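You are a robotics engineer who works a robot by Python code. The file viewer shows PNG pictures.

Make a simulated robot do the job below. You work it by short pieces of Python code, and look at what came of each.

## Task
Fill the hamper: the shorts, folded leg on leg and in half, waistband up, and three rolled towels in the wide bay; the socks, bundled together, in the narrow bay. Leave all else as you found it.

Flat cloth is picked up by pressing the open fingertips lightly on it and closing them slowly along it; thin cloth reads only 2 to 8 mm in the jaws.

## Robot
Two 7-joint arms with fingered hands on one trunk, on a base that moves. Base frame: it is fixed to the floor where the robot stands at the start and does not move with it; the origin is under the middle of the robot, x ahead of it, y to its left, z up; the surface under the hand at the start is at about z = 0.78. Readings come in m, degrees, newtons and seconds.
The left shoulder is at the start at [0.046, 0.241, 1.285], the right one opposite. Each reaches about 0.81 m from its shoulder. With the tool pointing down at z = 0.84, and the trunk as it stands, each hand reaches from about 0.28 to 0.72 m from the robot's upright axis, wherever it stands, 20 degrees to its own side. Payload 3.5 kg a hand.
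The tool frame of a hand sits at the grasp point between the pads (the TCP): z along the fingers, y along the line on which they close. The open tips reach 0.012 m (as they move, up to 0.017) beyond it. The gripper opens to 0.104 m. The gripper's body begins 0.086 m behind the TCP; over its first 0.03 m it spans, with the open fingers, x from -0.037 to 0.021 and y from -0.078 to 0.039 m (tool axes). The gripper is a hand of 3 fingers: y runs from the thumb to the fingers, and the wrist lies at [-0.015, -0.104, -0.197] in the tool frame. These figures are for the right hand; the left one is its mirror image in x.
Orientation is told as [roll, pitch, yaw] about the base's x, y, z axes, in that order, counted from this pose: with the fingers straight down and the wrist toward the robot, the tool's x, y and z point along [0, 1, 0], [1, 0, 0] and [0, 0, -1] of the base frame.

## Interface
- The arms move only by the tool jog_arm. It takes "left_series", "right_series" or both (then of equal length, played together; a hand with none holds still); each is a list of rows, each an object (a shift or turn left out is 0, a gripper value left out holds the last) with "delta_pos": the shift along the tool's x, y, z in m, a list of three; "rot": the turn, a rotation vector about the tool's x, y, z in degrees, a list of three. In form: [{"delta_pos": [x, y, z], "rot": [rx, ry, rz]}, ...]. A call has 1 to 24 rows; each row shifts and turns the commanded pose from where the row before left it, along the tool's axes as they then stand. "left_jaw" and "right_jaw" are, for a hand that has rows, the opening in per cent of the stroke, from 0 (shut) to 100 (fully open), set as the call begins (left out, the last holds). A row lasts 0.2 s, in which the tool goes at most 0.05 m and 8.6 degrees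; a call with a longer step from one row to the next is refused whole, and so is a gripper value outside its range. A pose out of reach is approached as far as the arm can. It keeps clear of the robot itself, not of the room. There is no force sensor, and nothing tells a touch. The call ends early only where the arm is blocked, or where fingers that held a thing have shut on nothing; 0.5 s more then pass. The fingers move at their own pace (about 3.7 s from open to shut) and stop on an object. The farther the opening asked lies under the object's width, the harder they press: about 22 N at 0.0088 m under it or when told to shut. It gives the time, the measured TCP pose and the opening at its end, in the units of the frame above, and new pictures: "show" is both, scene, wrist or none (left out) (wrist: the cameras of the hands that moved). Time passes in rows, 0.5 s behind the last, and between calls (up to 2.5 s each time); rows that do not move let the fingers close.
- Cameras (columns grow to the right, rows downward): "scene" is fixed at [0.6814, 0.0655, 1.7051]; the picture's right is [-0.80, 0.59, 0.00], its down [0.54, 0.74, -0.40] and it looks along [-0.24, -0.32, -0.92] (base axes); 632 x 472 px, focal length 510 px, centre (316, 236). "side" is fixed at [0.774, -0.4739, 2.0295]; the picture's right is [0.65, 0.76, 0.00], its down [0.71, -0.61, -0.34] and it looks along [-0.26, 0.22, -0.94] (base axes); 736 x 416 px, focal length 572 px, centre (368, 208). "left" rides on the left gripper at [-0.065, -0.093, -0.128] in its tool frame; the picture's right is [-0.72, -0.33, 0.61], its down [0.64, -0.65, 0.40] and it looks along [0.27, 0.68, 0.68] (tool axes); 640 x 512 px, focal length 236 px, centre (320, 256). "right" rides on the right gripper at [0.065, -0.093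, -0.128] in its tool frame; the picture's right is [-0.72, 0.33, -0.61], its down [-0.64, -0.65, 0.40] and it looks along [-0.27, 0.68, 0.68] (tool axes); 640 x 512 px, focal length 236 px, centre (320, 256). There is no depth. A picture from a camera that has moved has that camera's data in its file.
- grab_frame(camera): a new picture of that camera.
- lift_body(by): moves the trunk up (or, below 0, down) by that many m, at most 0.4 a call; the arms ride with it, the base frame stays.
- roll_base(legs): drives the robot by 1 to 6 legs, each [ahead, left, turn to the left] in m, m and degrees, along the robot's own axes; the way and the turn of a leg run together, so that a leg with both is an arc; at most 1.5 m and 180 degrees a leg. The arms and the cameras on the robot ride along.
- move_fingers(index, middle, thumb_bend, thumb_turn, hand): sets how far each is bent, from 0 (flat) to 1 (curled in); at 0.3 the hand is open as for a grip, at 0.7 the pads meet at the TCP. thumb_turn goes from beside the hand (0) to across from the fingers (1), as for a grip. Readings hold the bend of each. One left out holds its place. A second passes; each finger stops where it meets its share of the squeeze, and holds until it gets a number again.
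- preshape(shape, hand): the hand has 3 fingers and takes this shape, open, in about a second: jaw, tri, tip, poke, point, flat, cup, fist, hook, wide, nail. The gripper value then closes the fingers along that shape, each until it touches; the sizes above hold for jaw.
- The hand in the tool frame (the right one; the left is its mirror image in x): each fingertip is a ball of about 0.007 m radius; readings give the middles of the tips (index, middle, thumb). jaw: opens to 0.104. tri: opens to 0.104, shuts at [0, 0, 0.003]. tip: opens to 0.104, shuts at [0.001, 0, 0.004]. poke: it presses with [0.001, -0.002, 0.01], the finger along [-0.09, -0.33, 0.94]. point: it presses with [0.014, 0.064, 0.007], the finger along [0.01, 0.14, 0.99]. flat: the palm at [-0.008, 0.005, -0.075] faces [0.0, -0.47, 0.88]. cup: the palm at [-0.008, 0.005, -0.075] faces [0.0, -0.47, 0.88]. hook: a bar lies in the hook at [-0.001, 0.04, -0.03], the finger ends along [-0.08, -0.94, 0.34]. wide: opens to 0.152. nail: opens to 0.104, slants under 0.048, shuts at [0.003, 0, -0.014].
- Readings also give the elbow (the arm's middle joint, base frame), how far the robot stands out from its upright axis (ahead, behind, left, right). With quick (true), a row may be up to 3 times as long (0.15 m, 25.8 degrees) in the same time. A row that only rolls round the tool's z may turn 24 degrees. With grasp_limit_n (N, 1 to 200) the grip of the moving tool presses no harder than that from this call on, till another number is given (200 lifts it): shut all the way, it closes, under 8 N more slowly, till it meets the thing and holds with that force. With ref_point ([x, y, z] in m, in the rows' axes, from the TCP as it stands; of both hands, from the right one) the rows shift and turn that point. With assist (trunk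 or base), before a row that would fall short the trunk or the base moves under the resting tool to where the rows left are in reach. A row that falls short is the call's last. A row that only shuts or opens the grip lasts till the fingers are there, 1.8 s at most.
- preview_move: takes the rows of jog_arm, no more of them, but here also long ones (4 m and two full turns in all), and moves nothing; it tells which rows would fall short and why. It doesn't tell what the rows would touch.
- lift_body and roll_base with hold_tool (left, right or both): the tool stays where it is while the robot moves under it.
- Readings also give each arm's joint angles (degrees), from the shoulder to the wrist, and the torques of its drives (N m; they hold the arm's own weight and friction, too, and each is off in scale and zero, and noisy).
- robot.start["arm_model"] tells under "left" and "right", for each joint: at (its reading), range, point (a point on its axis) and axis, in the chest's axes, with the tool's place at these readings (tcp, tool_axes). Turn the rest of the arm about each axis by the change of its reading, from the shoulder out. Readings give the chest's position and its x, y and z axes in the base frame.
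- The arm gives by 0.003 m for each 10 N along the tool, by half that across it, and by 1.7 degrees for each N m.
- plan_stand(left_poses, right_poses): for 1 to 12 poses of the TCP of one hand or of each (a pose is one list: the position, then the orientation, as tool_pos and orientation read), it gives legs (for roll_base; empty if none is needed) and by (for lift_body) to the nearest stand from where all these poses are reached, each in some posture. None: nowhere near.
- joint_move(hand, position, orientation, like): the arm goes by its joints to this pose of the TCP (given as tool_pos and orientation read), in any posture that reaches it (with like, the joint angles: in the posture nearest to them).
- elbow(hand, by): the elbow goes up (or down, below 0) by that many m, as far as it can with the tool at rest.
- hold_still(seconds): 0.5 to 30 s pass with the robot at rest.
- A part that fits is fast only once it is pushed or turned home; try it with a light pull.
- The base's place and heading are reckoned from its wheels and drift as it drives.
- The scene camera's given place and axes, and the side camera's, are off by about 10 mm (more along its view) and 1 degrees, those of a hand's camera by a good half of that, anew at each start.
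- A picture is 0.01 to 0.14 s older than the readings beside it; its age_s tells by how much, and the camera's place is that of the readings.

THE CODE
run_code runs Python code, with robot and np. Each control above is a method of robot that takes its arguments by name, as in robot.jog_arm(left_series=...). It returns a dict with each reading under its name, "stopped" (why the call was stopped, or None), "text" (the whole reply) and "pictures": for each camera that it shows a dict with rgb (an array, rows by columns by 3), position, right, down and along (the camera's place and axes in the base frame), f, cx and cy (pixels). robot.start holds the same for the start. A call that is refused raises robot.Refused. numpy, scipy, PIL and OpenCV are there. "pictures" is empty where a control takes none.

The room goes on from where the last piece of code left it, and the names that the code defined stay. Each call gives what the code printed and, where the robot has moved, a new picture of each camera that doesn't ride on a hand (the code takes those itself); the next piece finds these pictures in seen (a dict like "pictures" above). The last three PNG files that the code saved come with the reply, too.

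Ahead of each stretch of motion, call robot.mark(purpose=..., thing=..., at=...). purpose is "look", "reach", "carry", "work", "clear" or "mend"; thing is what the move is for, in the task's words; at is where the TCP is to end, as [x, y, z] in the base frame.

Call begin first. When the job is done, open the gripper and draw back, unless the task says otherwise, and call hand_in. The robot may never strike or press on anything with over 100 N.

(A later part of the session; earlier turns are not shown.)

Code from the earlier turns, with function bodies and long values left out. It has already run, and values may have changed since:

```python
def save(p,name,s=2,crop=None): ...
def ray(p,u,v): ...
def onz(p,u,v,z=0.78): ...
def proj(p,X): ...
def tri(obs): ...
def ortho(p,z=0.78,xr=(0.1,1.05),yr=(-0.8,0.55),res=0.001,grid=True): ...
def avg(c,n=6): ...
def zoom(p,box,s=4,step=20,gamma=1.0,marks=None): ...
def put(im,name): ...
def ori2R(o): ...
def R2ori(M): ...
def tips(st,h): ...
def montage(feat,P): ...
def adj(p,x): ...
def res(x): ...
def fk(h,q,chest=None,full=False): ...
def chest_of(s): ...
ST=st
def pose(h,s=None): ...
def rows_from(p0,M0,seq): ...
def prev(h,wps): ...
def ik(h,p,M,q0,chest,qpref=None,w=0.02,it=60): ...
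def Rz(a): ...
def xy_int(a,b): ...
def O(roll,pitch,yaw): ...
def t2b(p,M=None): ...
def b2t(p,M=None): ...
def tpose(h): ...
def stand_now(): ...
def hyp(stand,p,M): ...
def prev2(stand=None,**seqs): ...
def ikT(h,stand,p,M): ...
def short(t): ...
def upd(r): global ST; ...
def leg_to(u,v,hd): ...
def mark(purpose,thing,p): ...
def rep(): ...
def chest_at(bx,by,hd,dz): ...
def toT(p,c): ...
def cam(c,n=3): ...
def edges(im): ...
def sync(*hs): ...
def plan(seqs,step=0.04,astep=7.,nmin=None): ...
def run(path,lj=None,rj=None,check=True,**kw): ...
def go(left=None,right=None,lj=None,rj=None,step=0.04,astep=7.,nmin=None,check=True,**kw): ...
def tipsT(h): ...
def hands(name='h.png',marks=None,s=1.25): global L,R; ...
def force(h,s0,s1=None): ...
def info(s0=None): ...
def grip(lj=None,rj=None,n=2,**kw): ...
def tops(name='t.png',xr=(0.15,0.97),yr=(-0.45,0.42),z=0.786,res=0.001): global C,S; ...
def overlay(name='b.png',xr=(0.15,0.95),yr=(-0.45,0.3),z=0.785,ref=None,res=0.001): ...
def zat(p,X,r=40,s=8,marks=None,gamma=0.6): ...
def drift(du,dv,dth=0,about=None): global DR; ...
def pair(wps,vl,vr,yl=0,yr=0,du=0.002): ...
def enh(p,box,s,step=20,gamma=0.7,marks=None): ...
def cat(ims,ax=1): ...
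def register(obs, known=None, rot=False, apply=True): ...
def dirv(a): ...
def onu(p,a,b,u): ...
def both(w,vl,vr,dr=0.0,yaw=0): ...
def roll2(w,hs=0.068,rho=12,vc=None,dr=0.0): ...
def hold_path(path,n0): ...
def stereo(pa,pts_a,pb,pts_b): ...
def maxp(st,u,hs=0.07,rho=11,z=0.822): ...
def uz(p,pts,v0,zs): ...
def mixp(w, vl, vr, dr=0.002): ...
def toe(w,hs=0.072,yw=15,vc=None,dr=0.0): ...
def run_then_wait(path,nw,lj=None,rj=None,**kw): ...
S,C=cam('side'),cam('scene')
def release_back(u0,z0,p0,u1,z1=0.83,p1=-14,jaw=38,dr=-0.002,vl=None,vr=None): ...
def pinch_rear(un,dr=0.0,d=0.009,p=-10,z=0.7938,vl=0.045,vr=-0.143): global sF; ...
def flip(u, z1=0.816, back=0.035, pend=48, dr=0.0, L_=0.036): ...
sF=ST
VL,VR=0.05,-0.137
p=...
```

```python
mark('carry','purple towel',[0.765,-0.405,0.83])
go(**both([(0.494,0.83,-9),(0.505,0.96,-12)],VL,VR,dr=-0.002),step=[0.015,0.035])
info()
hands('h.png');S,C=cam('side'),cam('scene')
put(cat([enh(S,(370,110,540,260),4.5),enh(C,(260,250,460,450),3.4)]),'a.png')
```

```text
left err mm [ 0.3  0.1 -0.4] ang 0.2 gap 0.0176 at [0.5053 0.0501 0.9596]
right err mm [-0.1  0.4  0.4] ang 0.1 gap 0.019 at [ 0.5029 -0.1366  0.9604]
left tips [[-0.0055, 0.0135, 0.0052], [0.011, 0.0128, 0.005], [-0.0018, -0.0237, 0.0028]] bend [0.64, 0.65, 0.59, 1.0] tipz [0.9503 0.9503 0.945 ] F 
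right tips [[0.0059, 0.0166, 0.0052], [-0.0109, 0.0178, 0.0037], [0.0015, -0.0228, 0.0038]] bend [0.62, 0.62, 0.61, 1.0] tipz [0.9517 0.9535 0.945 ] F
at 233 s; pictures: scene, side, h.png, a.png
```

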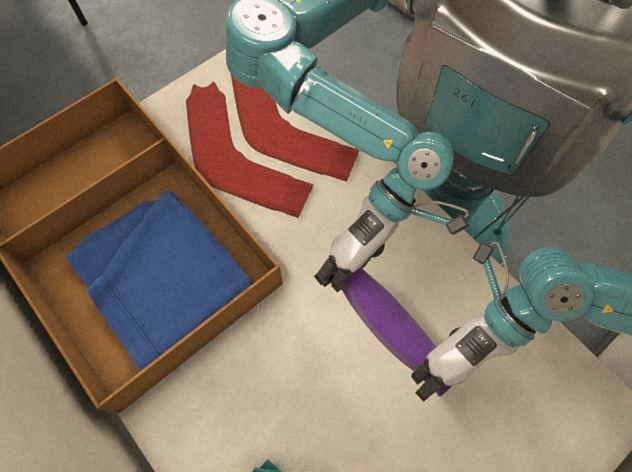

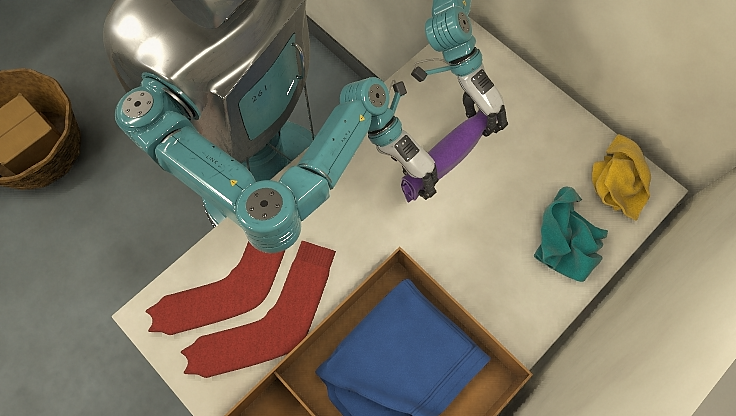

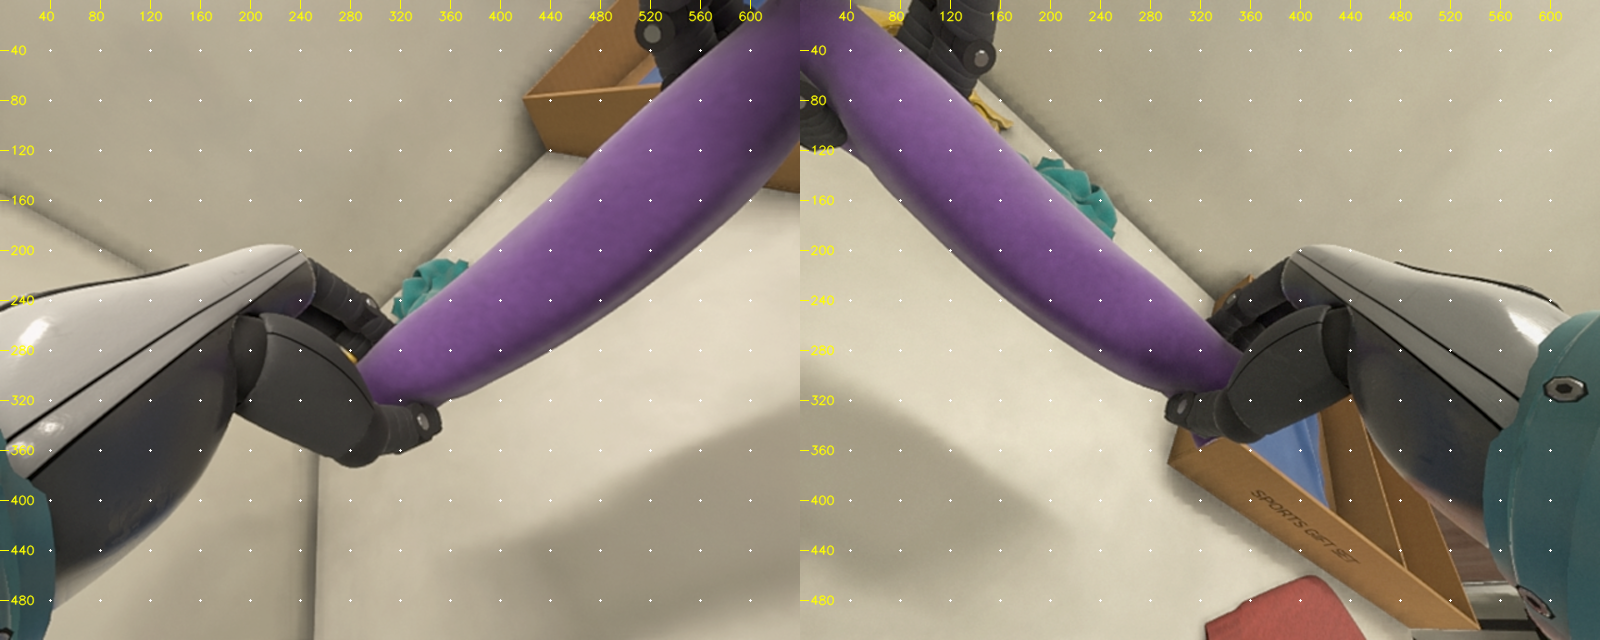

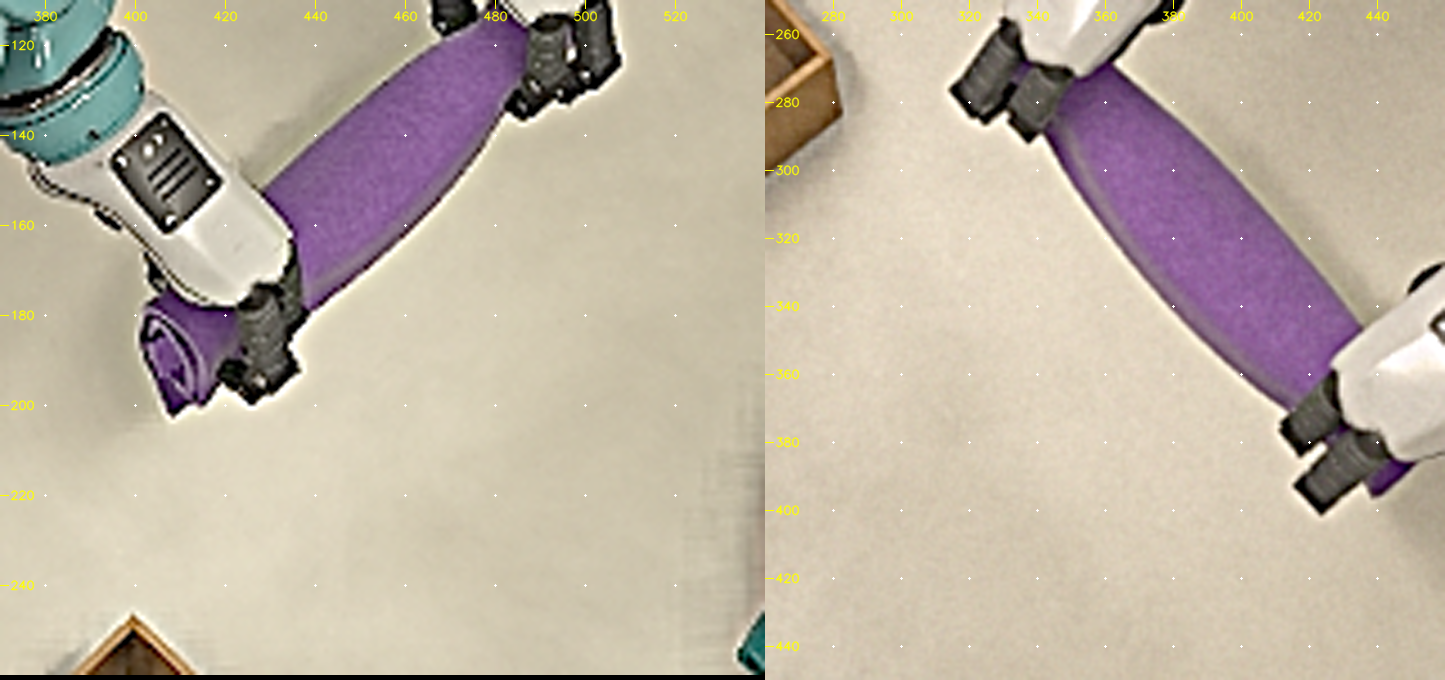

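```python
r=upd(robot.roll_base(legs=[leg_to(0.033,-0.28,-7.5)]));sync();rep()
VL,VR=-0.312,-0.499
go(**both([(0.70,0.955,-10),(0.762,0.90,-10)],VL,VR),step=0.035)
rep()
hands('h.png');tops('t.png',xr=(0.5,0.97),yr=(-0.75,-0.15),z=0.88,res=0.0007)
```

```text
left [ 0.6306 -0.1999  0.9591] [  0.1 -11.8 -21. ] gap 0.0174 q [93.5, 47.8, -78.6, 116.0, 47.0, -69.0, 58.8] elbow [0.4  0.12 1.1 ]
right [ 0.5619 -0.3729  0.9596] [  0.1 -12.  -20.9] gap 0.0198 q [109.8, 14.1, -96.8, 110.2, 49.6, -99.2, 108.1] elbow [ 0.38 -0.61  1.16]
stand [ 0.032 -0.277 -7.545 -0.159] t 235.0
left err mm [0.5 0.1 0.1] ang 0.2 gap 0.0174 at [ 0.7625 -0.3119  0.9001]
right err mm [-0.2 -0.   0.4] ang 0.3 gap 0.0199 at [ 0.7618 -0.499   0.9004]
left [ 0.7625 -0.3119  0.9001] [ -0.  -10.2  -0. ] gap 0.0174 q [92.0, 8.1, -82.0, 60.0, 36.2, -68.0, 66.6] elbow [ 0.45 -0.07  1.08]
right [ 0.7618 -0.499   0.9004] [ -0.2 -10.   -0.1] gap 0.0199 q [100.5, 19.6, -98.4, 59.9, 59.4, -45.5, 49.3] elbow [ 0.38 -0.64  1.11]
stand [ 0.032 -0.277 -7.545 -0.159] t 237.3
at 238 s; pictures: scene, side, h.png, t.png
```

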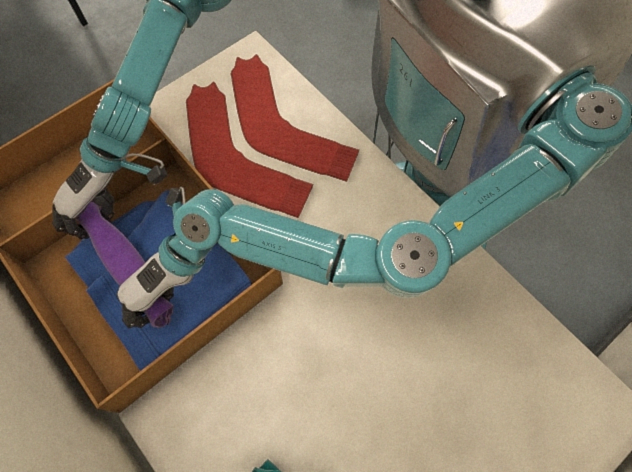

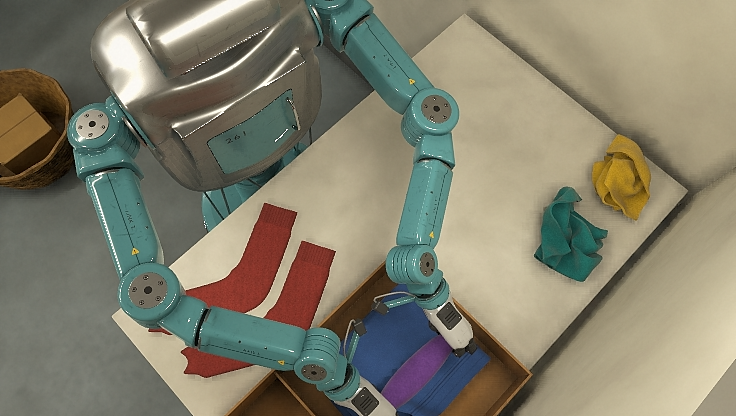

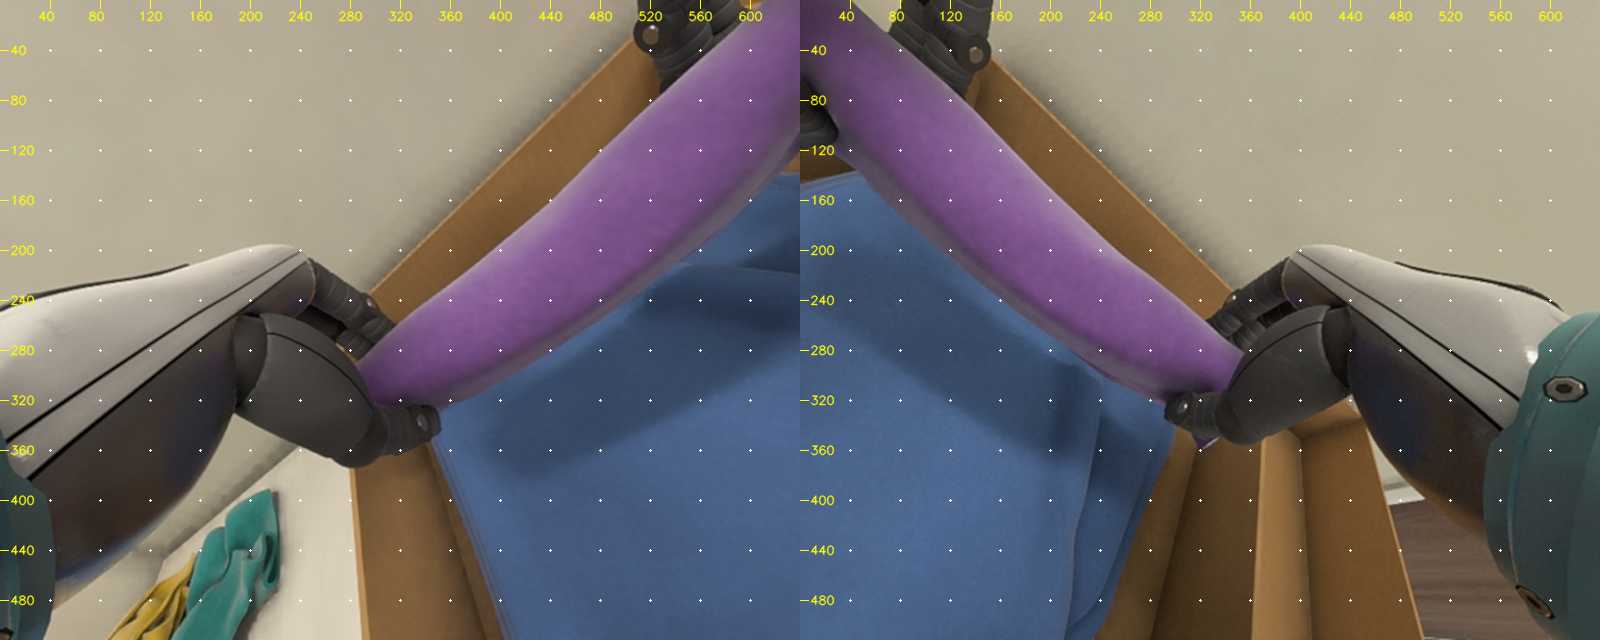

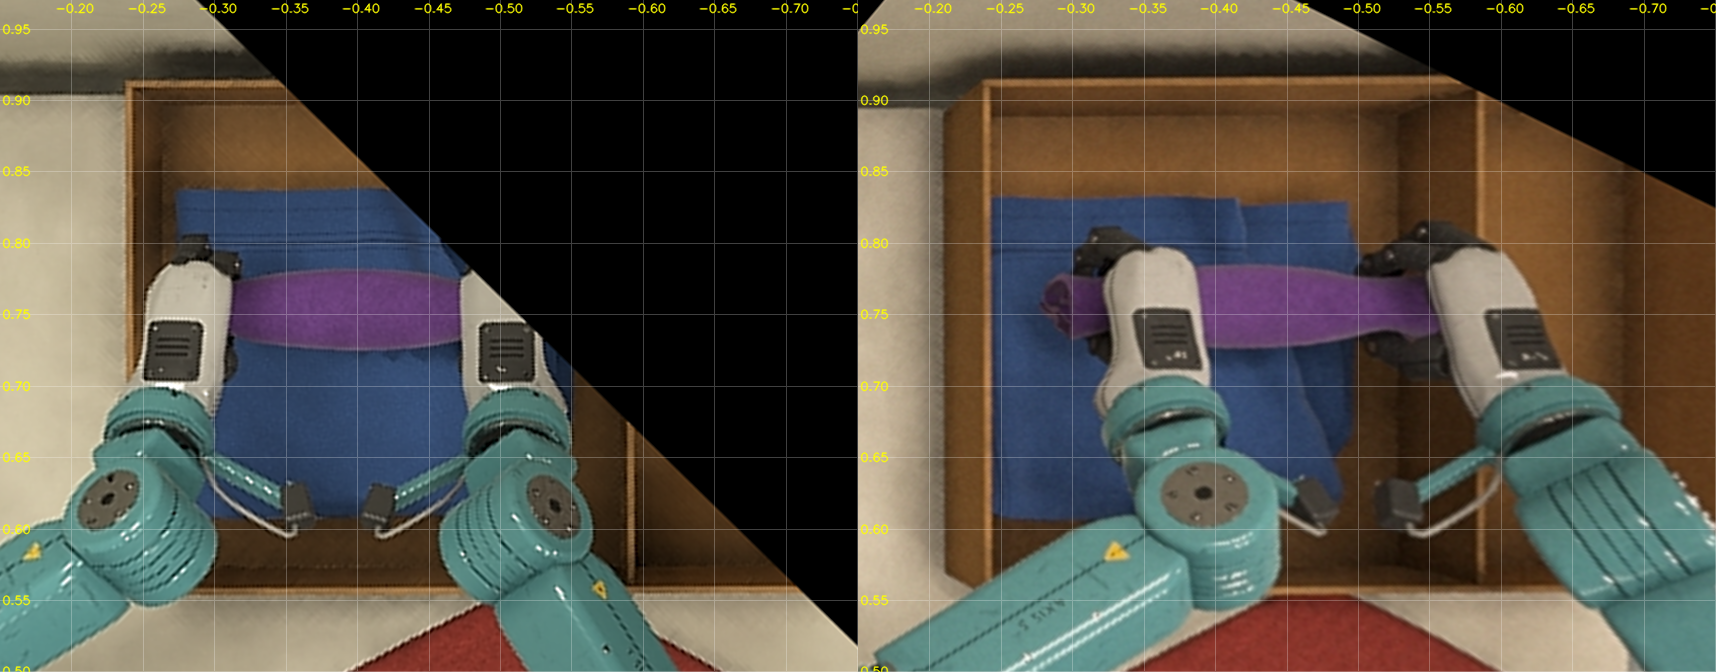

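```python
sF=ST
VL,VR=-0.305,-0.492
go(left=[([0.764,VL,0.85],O(0,-5,0)),([0.764,VL,0.827],O(0,-3,0))],right=[([0.764,VR,0.847],O(0,-5,0)),([0.764,VR,0.823],O(0,-3,0))],step=[0.025,0.01])
info(sF)
mark('clear','purple towel',[0.74,-0.40,0.93])
grip(72,72,n=1);info(sF)
hands('a.png')
go(**both([(0.762,0.85,-4),(0.745,0.925,-10)],VL,VR),step=[0.012,0.03])
hands('h.png');tops('t.png',xr=(0.5,0.97),yr=(-0.75,-0.15),z=0.825,res=0.0007)
```

```text
left err mm [-0.  -0.1 -0. ] ang 0.1 gap 0.0173 at [ 0.764  -0.3051  0.827 ]
right err mm [ 0.1 -0.2  0.3] ang 0.3 gap 0.0199 at [ 0.7641 -0.4922  0.8233]
left tips [[-0.0062, 0.0126, 0.0047], [0.011, 0.0128, 0.005], [0.0, -0.023, 0.0028]] bend [0.64, 0.65, 0.59, 1.0] tipz [0.816  0.8157 0.816 ] F [ 1.5 -0.1 -1.4]
right tips [[0.0056, 0.0149, 0.0049], [-0.0111, 0.0167, 0.0039], [0.0005, -0.0218, 0.004]] bend [0.63, 0.62, 0.6, 1.0] tipz [0.8122 0.8133 0.8111] F [ 0.1 -0.6  0.1]
gaps 0.0748 0.0742 dt 1.2 z 0.8272 0.8232
left tips [[-0.0055, 0.0442, 0.0044], [0.0107, 0.0432, 0.0044], [0.0005, -0.0468, 0.0033]] bend [0.42, 0.42, 0.41, 0.99] tipz [0.8181 0.818  0.8145] F [ 0.7  0.6 -0.4]
right tips [[0.0062, 0.0442, 0.0041], [-0.0104, 0.0447, 0.0036], [0.0001, -0.046, 0.0035]] bend [0.41, 0.42, 0.42, 0.99] tipz [0.8145 0.815  0.8102] F [ 0.8 -1.3 -1. ]
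left err mm [-0.2  0.  -0.1] ang 0.1 gap 0.075 at [ 0.7448 -0.305   0.9249]
right err mm [-0.3 -1.   0.3] ang 0.4 gap 0.0742 at [ 0.7447 -0.493   0.9253]
at 242 s; pictures: scene, side, a.png, h.png, t.png
```

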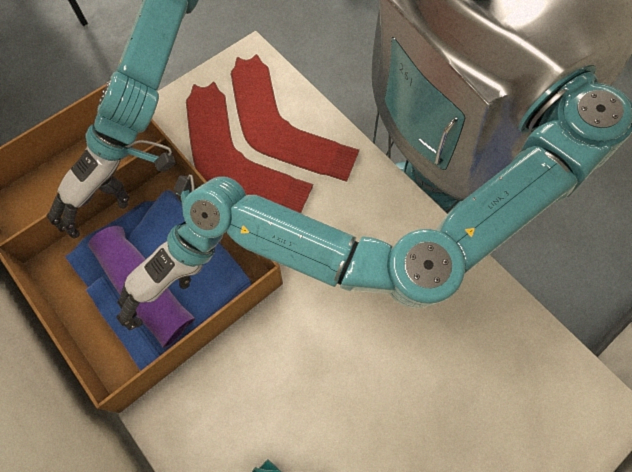

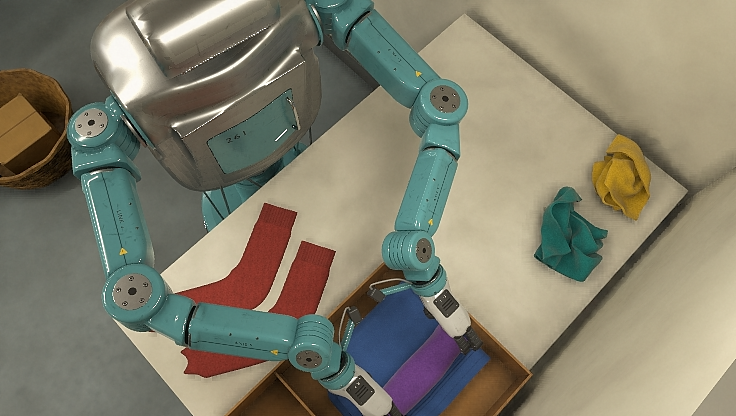

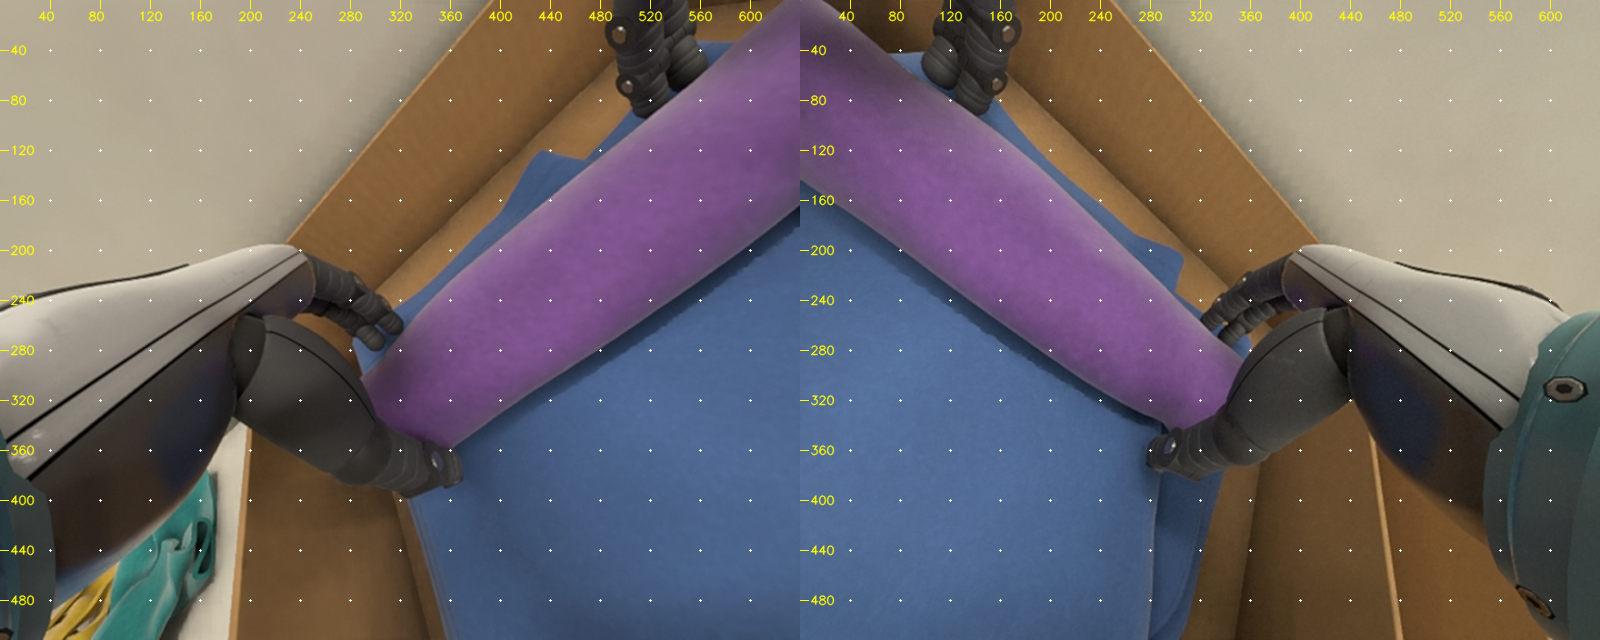

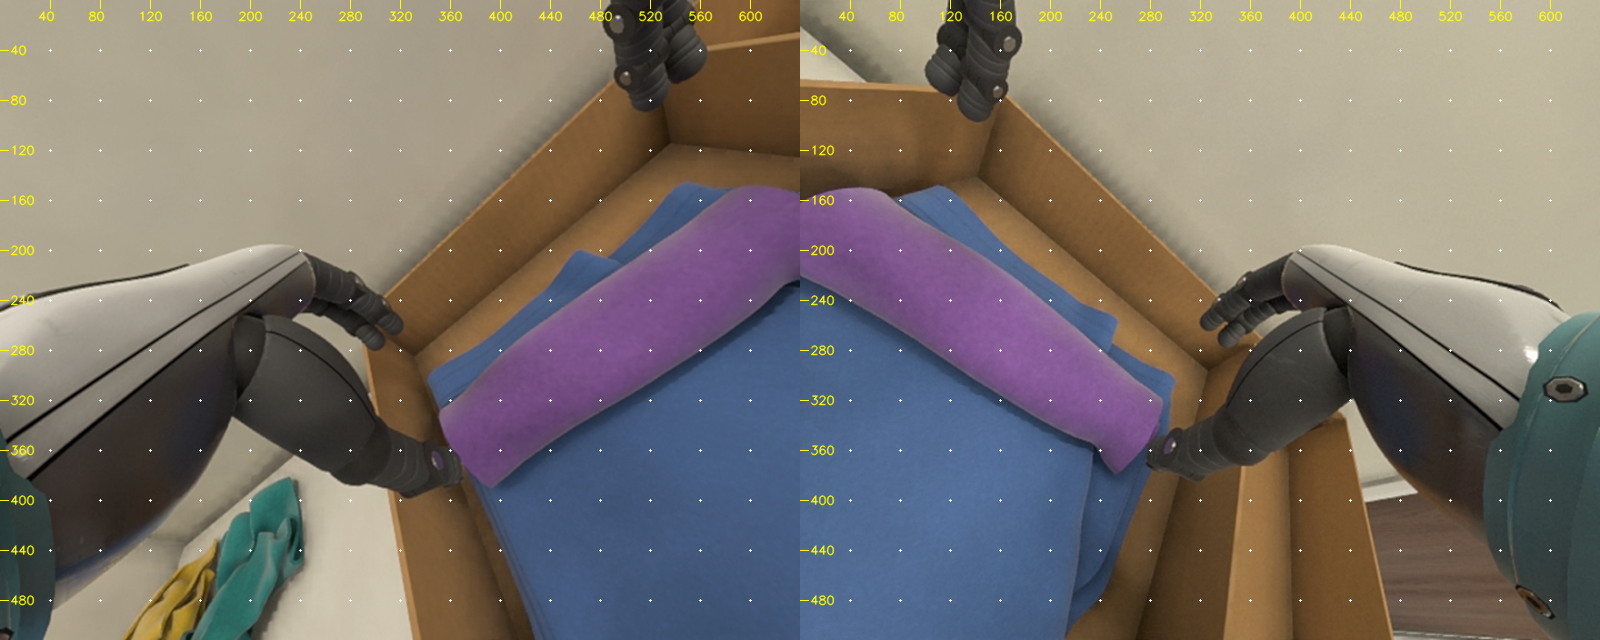

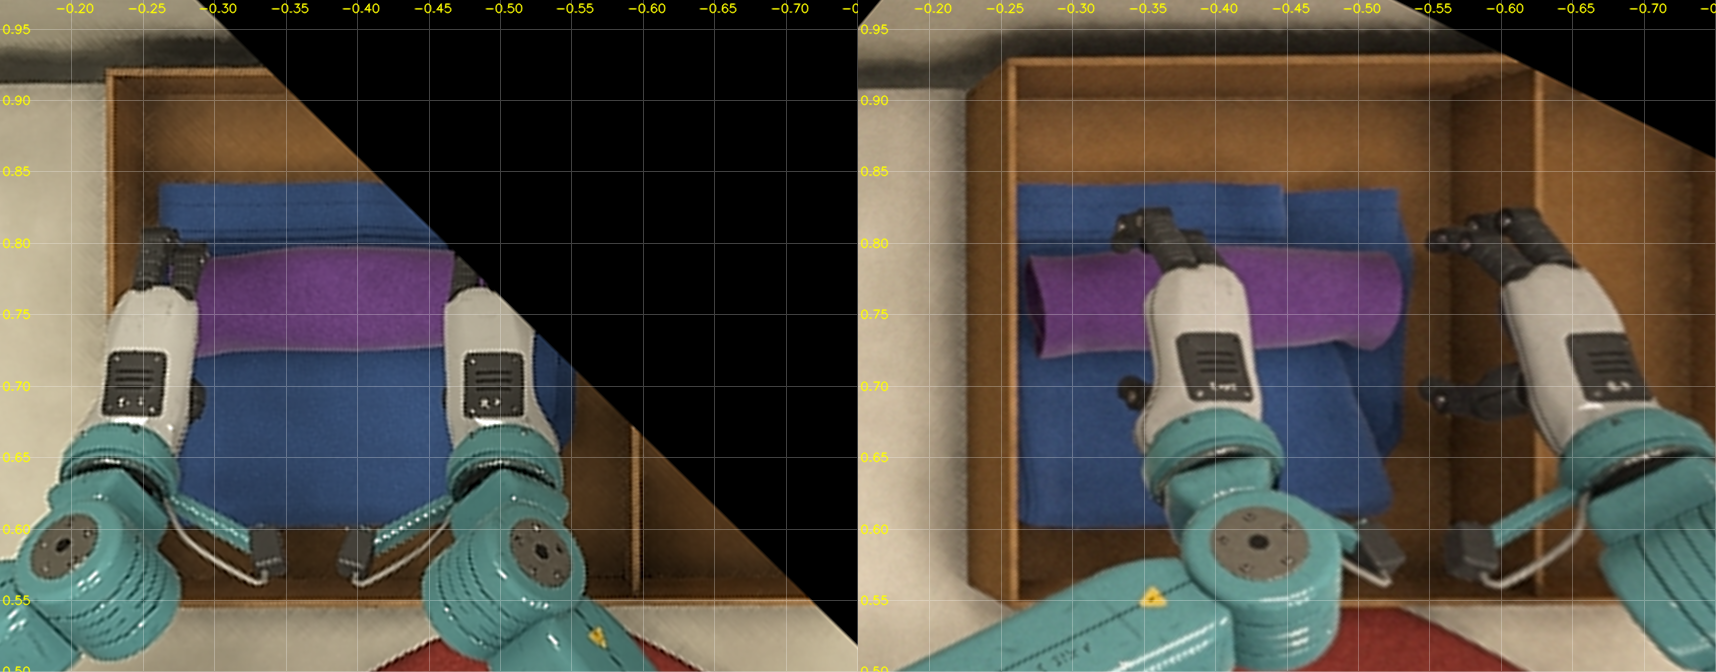

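```python
S=cam('side',8)
put(enh(S,(520,170,620,295),9,10,0.6),'a.png')
put(enh(S,(575,120,665,230),9,10,0.9),'b.png')
put(ortho(S,0.795,(0.66,0.92),(-0.06,0.40),0.0003),'c.png')
```

```text
at 242 s; pictures: a.png, b.png, c.png
```

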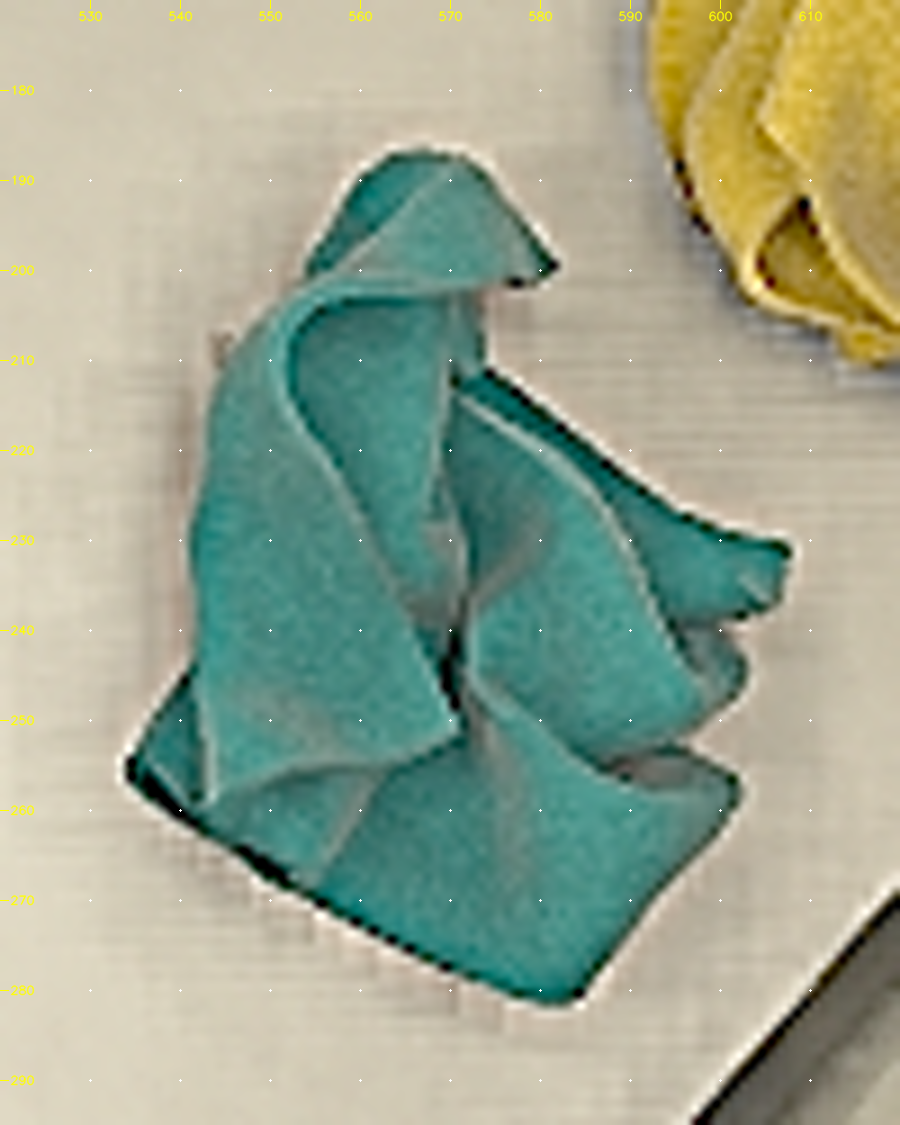

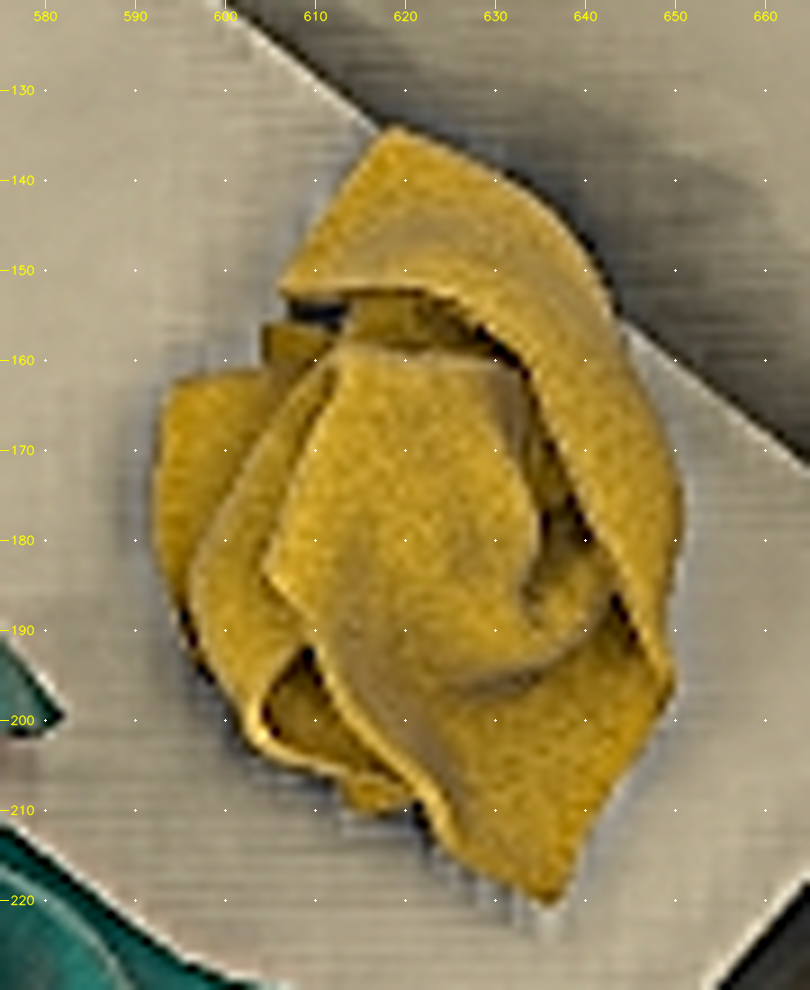

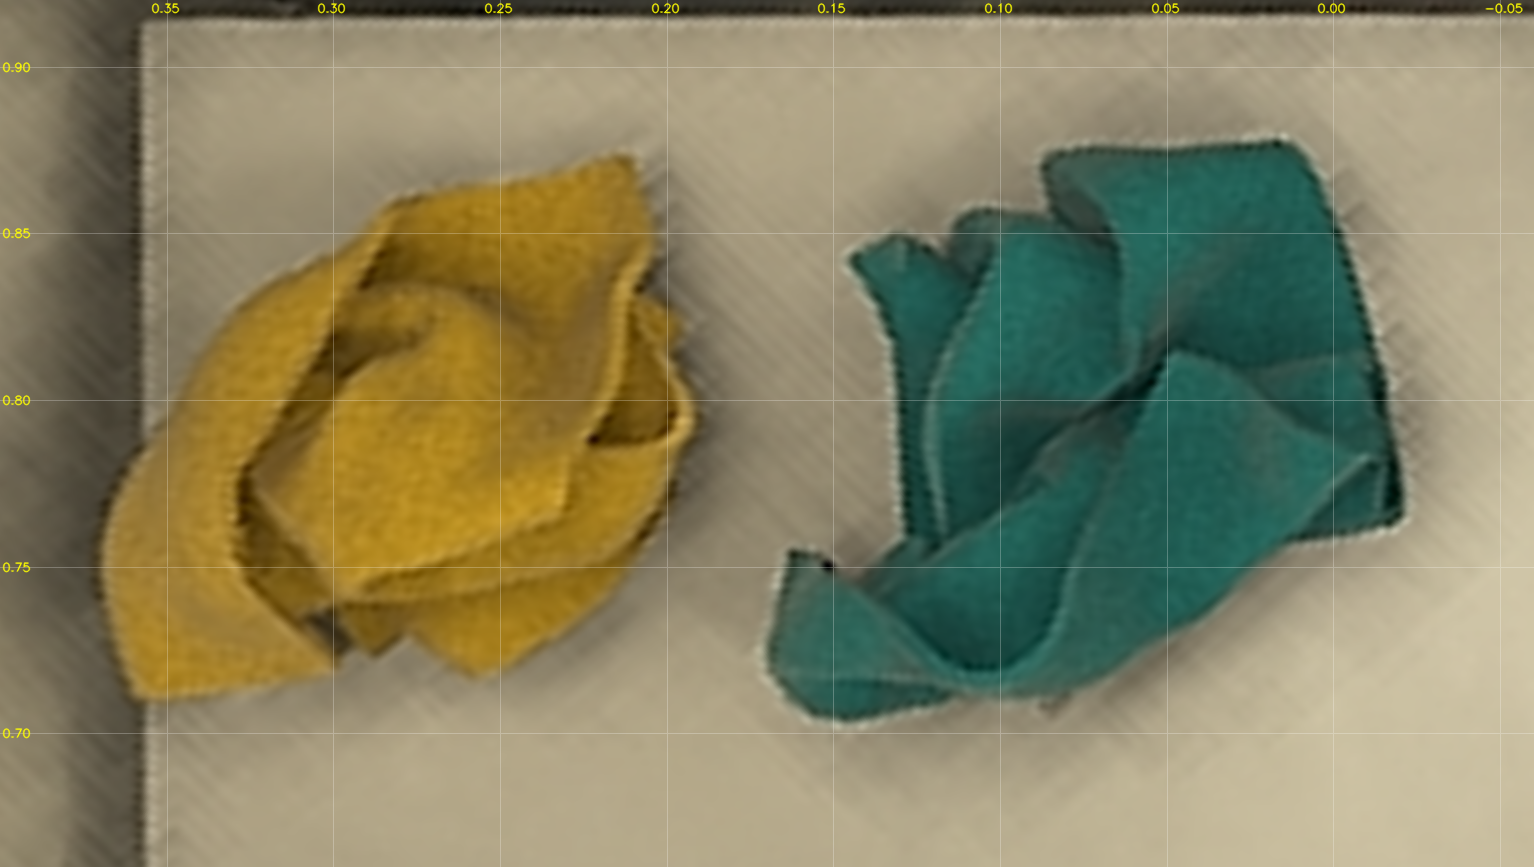

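```python
mark('reach','teal towel',[0.74,0.10,0.925])
r=upd(robot.roll_base(legs=[leg_to(0.035,-0.135,12)]));sync();rep()
hands('h.png',s=1.4);tops('t.png',xr=(0.5,0.97),yr=(-0.3,0.4),z=0.79,res=0.0008)
```

```text
left [0.713  0.0797 0.9249] [ -0.1 -10.   19.7] gap 0.075 q [93.5, 11.9, -81.0, 68.7, 37.2, -73.5, 68.1] elbow [0.36 0.22 1.09]
right [ 0.7763 -0.0961  0.9255] [ -0.3 -10.2  19.9] gap 0.0742 q [103.0, 22.7, -97.4, 68.0, 57.7, -49.9, 52.8] elbow [ 0.48 -0.38  1.13]
stand [ 0.032 -0.136 12.255 -0.158] t 243.5
at 243 s; pictures: scene, side, h.png, t.png
```

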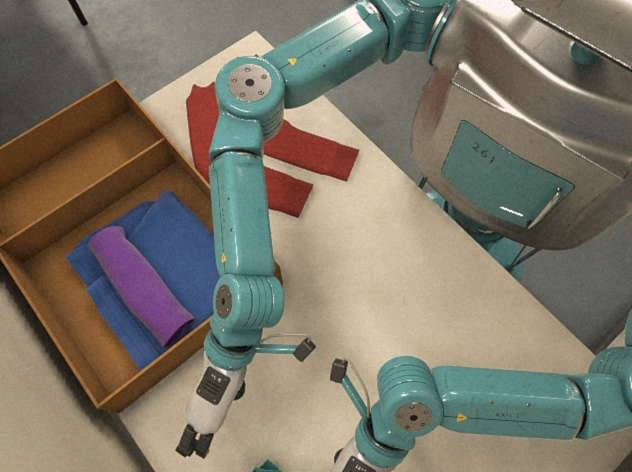

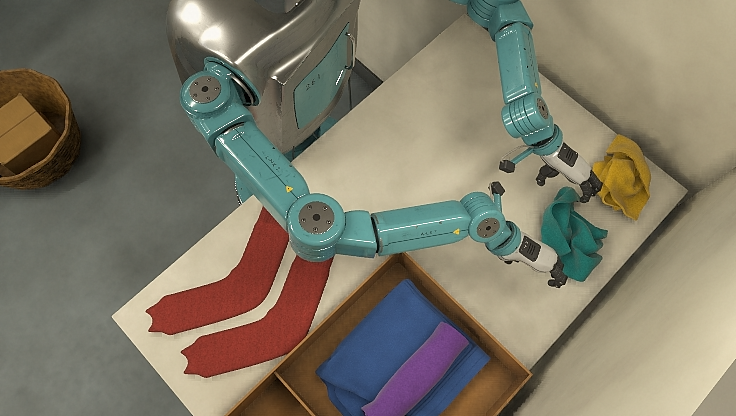

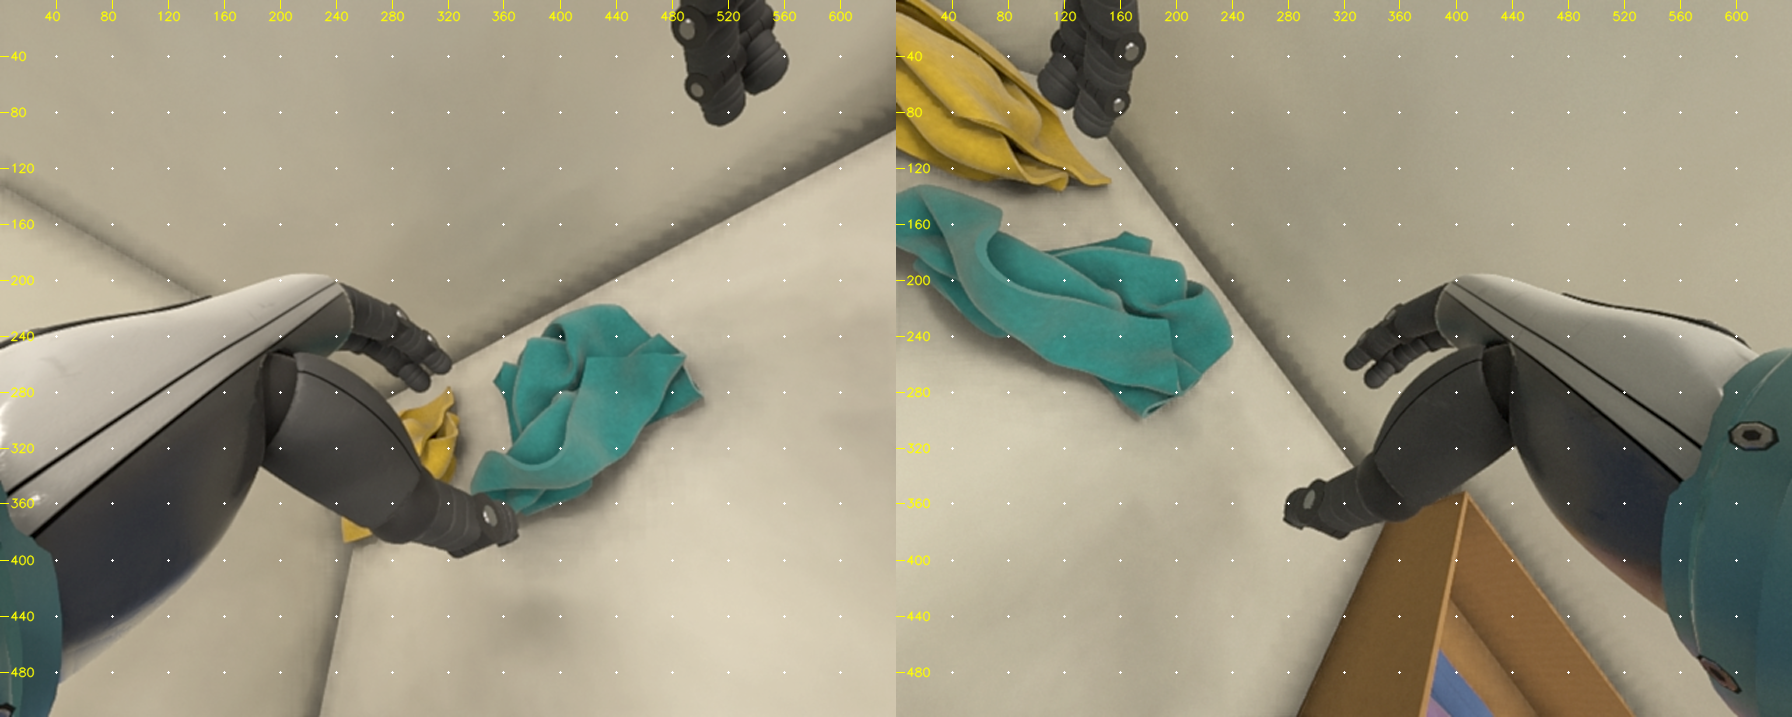

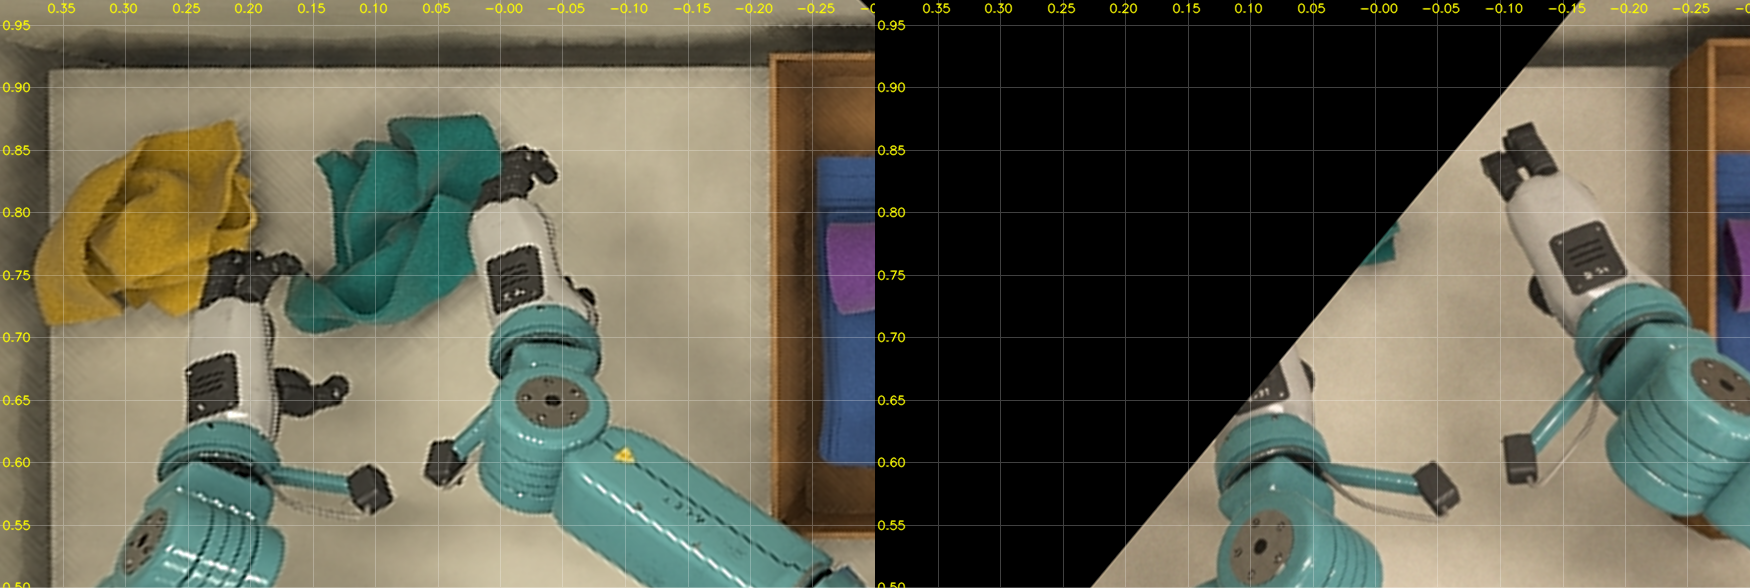

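```python
L,R=cam('left',8),cam('right',8)
put(enh(L,(325,200,520,380),6.5,10,0.75),'a.png')
put(enh(R,(0,120,250,310),6,10,0.75),'b.png')
put(enh(R,(0,0,170,150),6,10,1.0),'c.png')
Sold=S
```

```text
at 243 s; pictures: a.png, b.png, c.png
```

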